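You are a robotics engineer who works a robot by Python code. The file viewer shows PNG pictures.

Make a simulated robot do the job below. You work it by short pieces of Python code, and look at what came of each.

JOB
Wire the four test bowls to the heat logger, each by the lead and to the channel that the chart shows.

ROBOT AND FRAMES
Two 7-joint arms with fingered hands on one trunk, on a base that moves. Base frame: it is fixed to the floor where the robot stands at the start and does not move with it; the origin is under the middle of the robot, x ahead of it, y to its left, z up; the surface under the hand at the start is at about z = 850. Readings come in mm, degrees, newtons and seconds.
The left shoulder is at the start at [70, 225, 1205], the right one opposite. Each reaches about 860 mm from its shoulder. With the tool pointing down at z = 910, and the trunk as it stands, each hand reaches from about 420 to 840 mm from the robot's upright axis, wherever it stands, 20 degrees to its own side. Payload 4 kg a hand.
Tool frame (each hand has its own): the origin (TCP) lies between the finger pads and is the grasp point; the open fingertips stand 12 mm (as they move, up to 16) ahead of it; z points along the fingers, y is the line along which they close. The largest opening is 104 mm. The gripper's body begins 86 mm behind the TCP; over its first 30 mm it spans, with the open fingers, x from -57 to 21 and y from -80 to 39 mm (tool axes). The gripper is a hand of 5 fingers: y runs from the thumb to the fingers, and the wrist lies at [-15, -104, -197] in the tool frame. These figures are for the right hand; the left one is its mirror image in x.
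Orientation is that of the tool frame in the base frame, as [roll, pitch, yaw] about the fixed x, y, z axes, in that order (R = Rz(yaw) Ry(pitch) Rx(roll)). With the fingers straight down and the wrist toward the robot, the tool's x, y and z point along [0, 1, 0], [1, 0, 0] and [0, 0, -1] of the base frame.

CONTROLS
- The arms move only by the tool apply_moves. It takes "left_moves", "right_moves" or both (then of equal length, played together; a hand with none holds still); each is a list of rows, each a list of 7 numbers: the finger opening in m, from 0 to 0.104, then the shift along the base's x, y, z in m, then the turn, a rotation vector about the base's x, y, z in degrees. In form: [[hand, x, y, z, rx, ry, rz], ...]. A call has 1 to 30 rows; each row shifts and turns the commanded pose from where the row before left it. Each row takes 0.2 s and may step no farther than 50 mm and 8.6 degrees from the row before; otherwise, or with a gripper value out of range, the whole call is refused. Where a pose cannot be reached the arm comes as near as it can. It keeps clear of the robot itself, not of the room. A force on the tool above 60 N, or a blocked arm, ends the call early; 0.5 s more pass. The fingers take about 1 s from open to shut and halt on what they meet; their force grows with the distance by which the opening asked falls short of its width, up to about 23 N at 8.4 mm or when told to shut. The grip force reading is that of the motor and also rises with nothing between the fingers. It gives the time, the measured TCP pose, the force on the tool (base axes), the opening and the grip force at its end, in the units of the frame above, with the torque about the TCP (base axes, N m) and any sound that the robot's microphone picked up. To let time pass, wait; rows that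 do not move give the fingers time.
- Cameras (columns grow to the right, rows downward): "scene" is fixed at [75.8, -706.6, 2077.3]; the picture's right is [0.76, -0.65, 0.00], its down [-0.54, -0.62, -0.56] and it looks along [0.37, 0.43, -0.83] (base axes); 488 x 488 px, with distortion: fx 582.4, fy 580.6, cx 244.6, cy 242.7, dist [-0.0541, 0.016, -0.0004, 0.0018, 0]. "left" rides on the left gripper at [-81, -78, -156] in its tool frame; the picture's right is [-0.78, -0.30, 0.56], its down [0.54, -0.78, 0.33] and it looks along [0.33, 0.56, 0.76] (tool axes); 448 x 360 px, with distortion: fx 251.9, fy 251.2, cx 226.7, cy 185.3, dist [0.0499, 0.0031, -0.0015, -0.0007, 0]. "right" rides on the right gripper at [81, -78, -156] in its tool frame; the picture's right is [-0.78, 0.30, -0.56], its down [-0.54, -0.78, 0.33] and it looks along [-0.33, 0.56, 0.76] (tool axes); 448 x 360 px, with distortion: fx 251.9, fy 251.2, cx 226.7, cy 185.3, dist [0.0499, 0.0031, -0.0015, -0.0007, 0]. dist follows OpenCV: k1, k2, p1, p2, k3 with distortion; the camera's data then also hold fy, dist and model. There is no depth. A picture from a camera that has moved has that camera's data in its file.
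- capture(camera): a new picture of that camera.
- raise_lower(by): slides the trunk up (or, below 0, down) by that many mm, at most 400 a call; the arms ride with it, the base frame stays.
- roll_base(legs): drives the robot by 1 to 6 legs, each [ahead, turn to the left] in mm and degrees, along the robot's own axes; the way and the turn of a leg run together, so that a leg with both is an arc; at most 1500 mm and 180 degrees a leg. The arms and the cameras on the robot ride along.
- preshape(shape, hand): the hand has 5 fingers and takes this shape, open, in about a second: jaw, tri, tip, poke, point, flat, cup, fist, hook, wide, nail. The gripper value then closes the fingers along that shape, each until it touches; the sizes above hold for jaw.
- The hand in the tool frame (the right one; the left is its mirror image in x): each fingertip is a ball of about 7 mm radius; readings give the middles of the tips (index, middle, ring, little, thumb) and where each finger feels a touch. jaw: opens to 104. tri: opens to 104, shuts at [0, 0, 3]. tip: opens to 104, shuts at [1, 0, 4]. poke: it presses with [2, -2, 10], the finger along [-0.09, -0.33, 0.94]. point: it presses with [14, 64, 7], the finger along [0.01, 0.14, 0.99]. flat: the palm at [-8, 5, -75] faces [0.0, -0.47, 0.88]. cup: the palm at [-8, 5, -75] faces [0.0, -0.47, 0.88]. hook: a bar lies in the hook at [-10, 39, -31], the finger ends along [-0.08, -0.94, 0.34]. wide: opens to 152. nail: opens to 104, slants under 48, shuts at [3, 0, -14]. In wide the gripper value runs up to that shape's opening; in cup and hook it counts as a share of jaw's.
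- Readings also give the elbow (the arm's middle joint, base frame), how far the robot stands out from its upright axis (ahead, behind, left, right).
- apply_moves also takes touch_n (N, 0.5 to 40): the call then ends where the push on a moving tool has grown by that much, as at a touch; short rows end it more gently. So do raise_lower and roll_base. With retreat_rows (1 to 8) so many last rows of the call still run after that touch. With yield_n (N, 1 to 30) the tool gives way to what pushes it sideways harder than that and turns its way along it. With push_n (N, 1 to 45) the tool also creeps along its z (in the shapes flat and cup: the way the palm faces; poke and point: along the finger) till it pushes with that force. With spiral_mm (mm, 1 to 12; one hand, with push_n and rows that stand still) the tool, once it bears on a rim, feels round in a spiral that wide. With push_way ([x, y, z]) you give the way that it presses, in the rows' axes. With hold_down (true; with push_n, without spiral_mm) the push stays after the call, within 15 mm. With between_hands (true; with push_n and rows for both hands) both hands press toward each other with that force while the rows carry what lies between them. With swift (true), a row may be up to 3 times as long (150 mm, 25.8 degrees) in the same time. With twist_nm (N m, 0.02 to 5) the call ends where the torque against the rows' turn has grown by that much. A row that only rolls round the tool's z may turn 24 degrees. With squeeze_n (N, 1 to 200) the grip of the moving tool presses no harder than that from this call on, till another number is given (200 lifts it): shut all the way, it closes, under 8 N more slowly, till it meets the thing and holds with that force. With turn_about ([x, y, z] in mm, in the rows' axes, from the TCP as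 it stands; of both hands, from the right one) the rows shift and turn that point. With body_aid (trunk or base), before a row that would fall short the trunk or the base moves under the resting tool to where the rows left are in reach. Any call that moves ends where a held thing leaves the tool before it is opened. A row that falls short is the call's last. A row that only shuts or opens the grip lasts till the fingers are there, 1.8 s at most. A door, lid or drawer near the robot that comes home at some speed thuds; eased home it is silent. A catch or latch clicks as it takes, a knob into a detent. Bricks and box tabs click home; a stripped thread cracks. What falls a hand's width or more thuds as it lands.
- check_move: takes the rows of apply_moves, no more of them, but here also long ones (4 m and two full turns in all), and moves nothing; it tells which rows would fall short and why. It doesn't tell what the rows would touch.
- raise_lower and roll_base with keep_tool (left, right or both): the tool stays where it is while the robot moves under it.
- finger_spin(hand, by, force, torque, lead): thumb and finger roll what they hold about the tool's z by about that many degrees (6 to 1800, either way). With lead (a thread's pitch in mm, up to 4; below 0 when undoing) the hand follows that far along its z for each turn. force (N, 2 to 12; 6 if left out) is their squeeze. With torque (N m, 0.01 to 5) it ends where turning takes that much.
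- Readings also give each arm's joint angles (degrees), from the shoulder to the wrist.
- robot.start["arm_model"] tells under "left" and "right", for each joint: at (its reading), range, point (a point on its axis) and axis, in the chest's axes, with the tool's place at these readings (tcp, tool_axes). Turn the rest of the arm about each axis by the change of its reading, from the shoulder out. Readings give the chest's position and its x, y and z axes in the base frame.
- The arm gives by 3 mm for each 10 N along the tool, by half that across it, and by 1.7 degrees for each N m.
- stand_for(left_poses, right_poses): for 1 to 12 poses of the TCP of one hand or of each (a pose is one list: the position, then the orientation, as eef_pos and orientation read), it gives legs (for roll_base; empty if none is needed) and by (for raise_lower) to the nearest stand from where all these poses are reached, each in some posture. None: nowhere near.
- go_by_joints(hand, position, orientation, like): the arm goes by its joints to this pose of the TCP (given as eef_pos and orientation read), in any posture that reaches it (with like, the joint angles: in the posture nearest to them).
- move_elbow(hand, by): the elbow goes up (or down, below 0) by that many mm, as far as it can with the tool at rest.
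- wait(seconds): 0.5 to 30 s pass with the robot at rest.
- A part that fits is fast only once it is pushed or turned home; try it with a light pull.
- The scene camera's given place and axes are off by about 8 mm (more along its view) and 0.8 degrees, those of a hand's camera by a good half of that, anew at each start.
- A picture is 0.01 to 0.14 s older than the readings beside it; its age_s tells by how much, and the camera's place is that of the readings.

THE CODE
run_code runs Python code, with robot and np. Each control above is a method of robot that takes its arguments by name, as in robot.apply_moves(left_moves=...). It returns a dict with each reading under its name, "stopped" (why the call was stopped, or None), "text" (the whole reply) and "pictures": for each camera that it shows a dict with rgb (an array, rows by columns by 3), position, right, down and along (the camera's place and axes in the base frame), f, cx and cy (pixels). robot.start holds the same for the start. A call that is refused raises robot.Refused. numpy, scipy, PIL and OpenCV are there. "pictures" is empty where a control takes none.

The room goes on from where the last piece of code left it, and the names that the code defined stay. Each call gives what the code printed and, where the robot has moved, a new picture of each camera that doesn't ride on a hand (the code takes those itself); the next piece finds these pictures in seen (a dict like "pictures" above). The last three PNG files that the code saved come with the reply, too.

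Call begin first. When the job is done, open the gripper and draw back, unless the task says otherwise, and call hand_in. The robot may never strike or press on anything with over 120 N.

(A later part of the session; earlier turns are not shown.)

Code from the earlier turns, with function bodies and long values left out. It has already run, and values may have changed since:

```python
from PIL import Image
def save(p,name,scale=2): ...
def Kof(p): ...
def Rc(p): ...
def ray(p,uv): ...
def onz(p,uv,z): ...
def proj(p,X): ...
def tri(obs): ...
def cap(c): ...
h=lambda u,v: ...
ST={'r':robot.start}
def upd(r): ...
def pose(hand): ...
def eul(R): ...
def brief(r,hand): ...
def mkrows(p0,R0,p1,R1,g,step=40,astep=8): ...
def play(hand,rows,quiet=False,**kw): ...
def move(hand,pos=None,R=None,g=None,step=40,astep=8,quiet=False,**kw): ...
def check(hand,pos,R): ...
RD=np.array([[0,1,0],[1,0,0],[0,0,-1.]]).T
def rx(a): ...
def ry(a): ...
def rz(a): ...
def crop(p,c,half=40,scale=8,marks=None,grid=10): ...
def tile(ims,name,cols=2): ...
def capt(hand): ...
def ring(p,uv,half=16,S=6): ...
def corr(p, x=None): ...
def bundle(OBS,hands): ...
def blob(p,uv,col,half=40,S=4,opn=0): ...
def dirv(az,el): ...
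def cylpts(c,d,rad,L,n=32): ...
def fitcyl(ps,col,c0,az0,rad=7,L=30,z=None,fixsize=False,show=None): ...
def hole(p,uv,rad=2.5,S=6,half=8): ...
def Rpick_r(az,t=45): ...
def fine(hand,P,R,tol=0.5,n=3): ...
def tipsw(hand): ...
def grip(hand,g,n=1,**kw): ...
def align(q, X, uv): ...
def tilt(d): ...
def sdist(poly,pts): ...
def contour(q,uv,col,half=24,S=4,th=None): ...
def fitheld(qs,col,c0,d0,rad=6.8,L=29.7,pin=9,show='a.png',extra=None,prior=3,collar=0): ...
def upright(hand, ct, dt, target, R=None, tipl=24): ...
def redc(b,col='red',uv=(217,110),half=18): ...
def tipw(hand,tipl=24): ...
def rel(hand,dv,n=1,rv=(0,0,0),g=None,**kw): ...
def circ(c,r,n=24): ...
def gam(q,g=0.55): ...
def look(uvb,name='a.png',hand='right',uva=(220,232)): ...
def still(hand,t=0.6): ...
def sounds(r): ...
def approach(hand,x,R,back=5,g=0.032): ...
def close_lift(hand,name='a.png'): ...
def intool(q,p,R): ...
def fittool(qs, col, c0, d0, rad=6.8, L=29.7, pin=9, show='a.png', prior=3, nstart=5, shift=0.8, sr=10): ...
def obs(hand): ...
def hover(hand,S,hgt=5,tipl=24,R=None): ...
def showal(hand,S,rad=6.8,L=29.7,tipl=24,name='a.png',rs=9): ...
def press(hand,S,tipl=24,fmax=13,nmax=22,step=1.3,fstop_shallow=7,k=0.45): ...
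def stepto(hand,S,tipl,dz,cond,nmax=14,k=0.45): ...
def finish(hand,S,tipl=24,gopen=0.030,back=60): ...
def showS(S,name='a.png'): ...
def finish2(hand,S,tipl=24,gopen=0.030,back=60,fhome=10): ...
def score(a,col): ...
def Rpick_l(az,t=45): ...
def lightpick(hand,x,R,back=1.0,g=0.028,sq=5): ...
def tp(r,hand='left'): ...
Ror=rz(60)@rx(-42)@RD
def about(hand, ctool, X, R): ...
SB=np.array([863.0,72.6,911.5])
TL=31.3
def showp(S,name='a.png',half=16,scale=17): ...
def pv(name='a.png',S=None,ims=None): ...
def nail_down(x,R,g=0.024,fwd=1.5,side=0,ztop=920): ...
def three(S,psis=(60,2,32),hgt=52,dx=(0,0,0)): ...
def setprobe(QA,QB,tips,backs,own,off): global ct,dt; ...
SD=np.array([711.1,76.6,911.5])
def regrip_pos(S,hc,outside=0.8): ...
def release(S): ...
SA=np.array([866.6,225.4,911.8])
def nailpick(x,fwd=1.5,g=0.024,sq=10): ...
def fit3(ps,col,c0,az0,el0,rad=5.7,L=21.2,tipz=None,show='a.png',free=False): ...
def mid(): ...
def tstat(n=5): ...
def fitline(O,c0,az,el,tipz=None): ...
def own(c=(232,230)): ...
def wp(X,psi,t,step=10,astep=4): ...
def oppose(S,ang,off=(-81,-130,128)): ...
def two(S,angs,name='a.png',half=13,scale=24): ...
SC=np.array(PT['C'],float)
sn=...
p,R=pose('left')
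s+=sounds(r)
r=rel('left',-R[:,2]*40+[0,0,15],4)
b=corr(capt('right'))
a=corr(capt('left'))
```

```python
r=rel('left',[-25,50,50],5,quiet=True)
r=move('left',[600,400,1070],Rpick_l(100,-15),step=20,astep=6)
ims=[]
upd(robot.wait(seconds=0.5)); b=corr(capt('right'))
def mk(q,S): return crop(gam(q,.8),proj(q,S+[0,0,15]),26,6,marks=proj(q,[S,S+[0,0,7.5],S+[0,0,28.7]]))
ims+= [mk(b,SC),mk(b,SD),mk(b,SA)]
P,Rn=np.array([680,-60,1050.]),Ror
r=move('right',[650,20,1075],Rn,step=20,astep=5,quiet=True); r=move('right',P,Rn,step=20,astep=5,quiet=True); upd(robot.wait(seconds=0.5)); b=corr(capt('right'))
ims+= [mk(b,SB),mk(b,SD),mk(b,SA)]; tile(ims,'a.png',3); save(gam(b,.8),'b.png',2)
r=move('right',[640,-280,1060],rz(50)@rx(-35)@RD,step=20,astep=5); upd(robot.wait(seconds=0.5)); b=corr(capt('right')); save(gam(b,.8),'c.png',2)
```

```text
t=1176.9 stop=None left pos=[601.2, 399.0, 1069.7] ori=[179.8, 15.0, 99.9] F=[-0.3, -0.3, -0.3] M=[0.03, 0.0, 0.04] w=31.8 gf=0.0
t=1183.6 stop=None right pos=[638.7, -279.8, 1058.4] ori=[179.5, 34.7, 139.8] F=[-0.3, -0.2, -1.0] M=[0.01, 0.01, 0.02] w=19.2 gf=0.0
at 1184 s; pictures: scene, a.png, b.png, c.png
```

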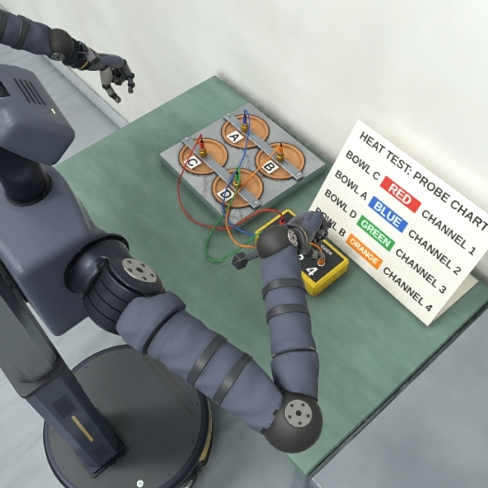

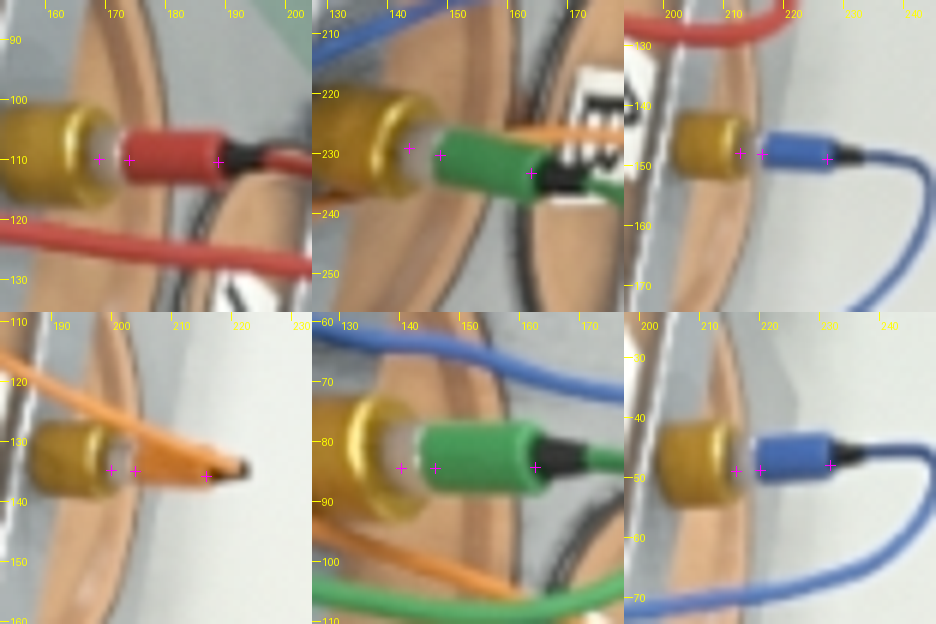

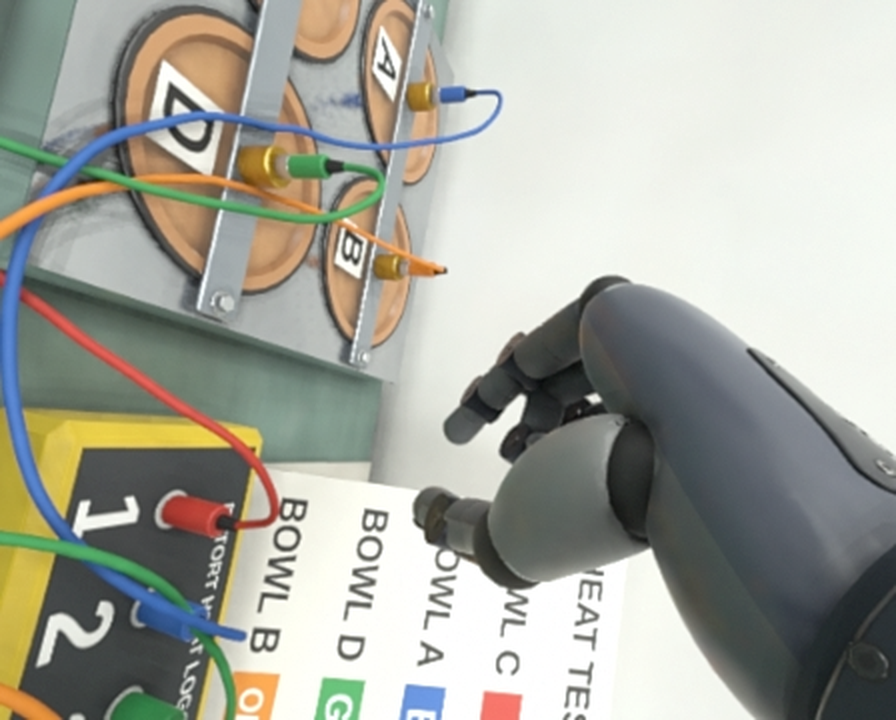

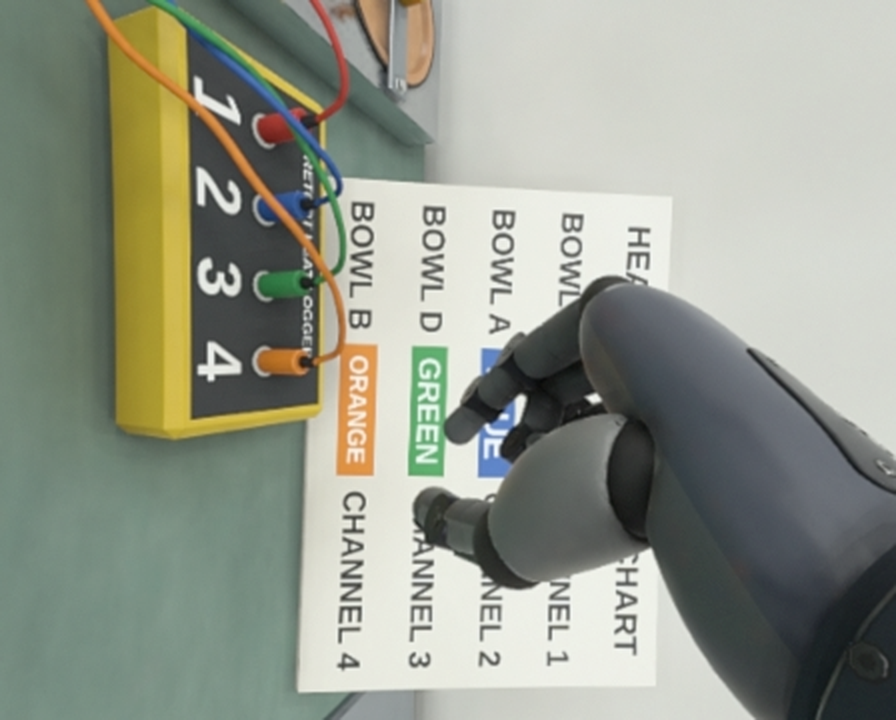

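```python
r=move('right',[560,-400,1090],rz(20)@rx(-15)@RD,step=20,astep=5)
r=upd(robot.preshape(shape='jaw',hand='right')); r=grip('right',0.09,3,squeeze_n=200)
r=move('left',[560,420,1090],Rpick_l(90,-5),step=20,astep=5)
r=upd(robot.preshape(shape='jaw',hand='left')); r=grip('left',0.09,3,squeeze_n=200)
r=upd(robot.wait(seconds=3)); print(sounds(r))
s=cap('scene'); crop(s,(268,205),115,5,grid=0).save('a.png')
s0=robot.start['pictures']['scene']; tile([Image.fromarray(s0['rgb']).resize((732,732),Image.LANCZOS),Image.fromarray(s['rgb']).resize((732,732),Image.LANCZOS)],'b.png')
```

```text
t=1186.1 stop=None right pos=[559.0, -400.8, 1090.7] ori=[-179.8, 15.5, 110.3] F=[-0.1, 0.0, -0.3] M=[-0.03, -0.01, 0.0] w=19.2 gf=0.1
t=1188.3 stop=None right pos=[559.3, -400.7, 1090.5] ori=[-179.7, 15.4, 110.4] F=[0.6, -0.4, 0.4] M=[0.0, 0.01, -0.03] w=91.2 gf=0.1
t=1189.5 stop=None left pos=[559.2, 420.6, 1090.8] ori=[-179.6, 4.9, 89.9] F=[-0.1, 0.0, -0.1] M=[0.04, 0.02, 0.02] w=31.8 gf=0.0
t=1191.6 stop=None left pos=[559.0, 420.9, 1090.8] ori=[-179.6, 4.9, 89.9] F=[0.7, -0.4, -0.9] M=[-0.01, -0.01, 0.02] w=90.0 gf=0.0
[]
at 1195 s; pictures: scene, a.png, b.png
```

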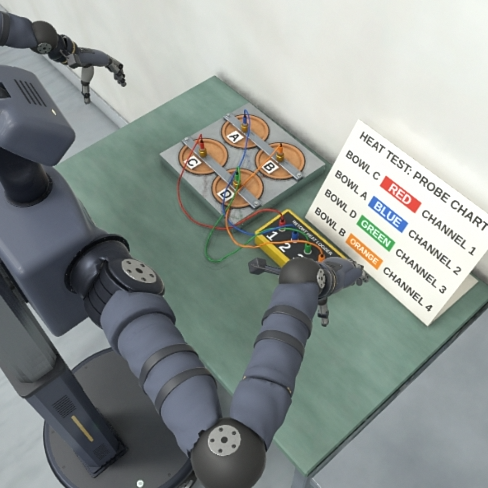

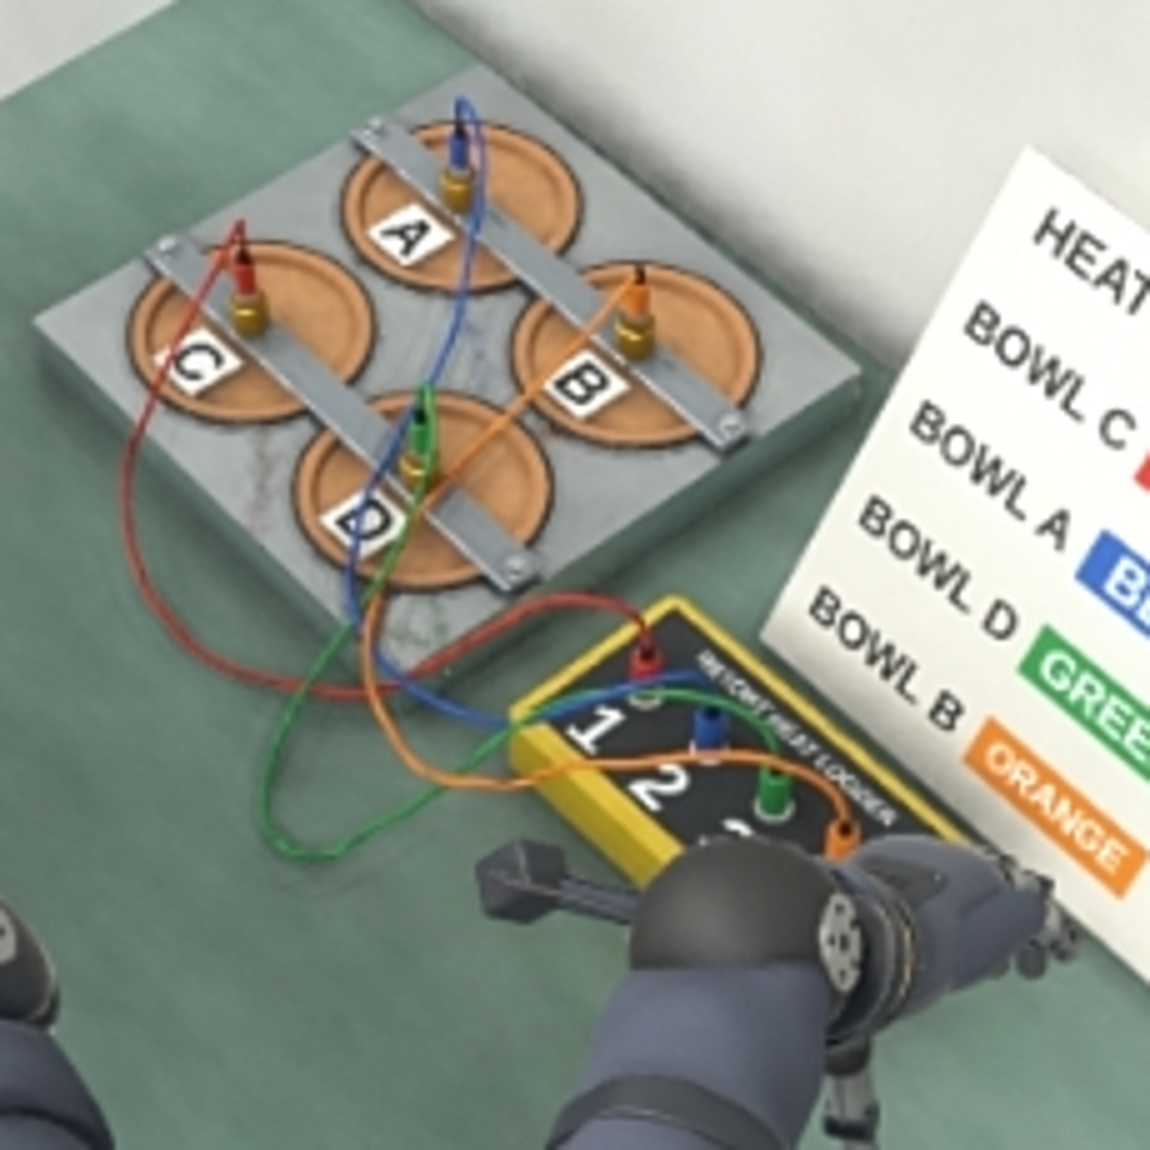

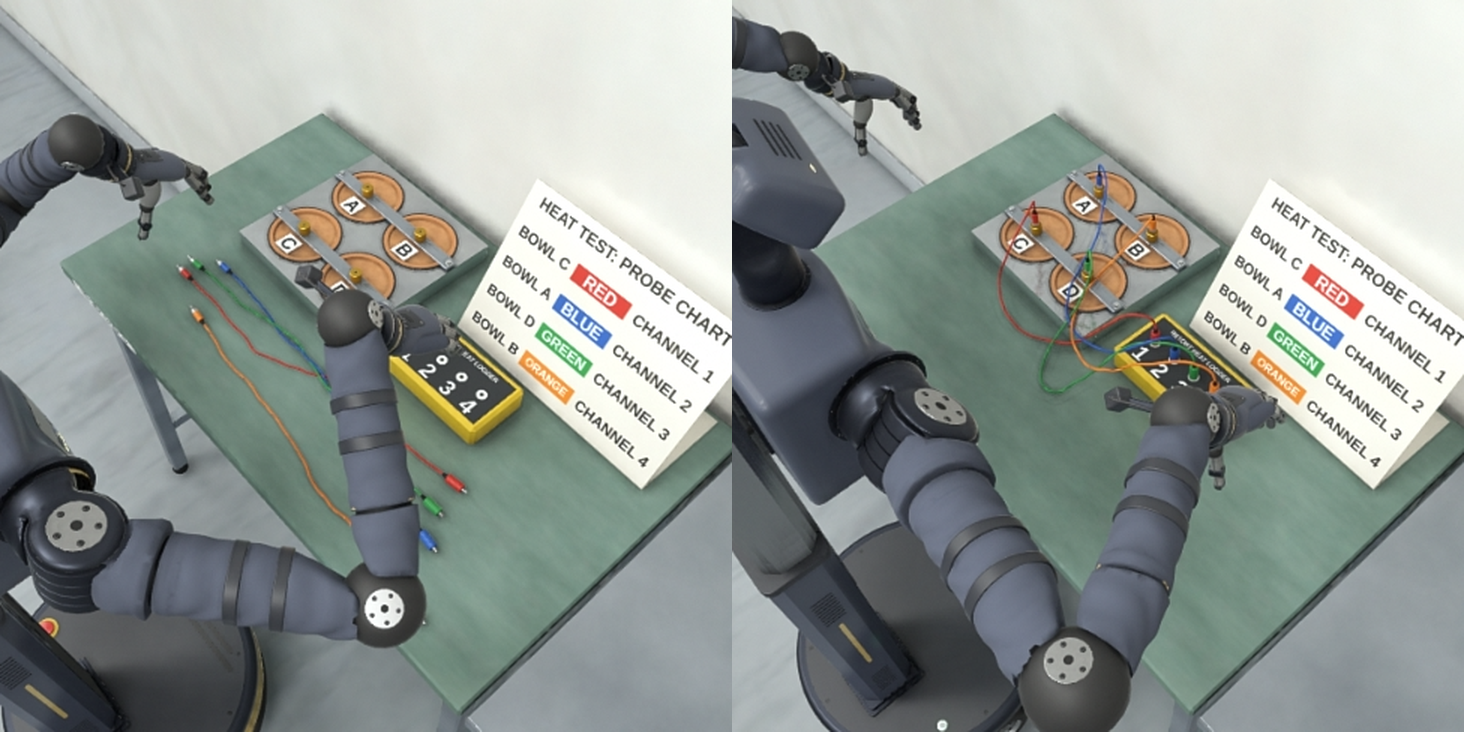

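Request:
hand_in()

```text
Handed in.
```

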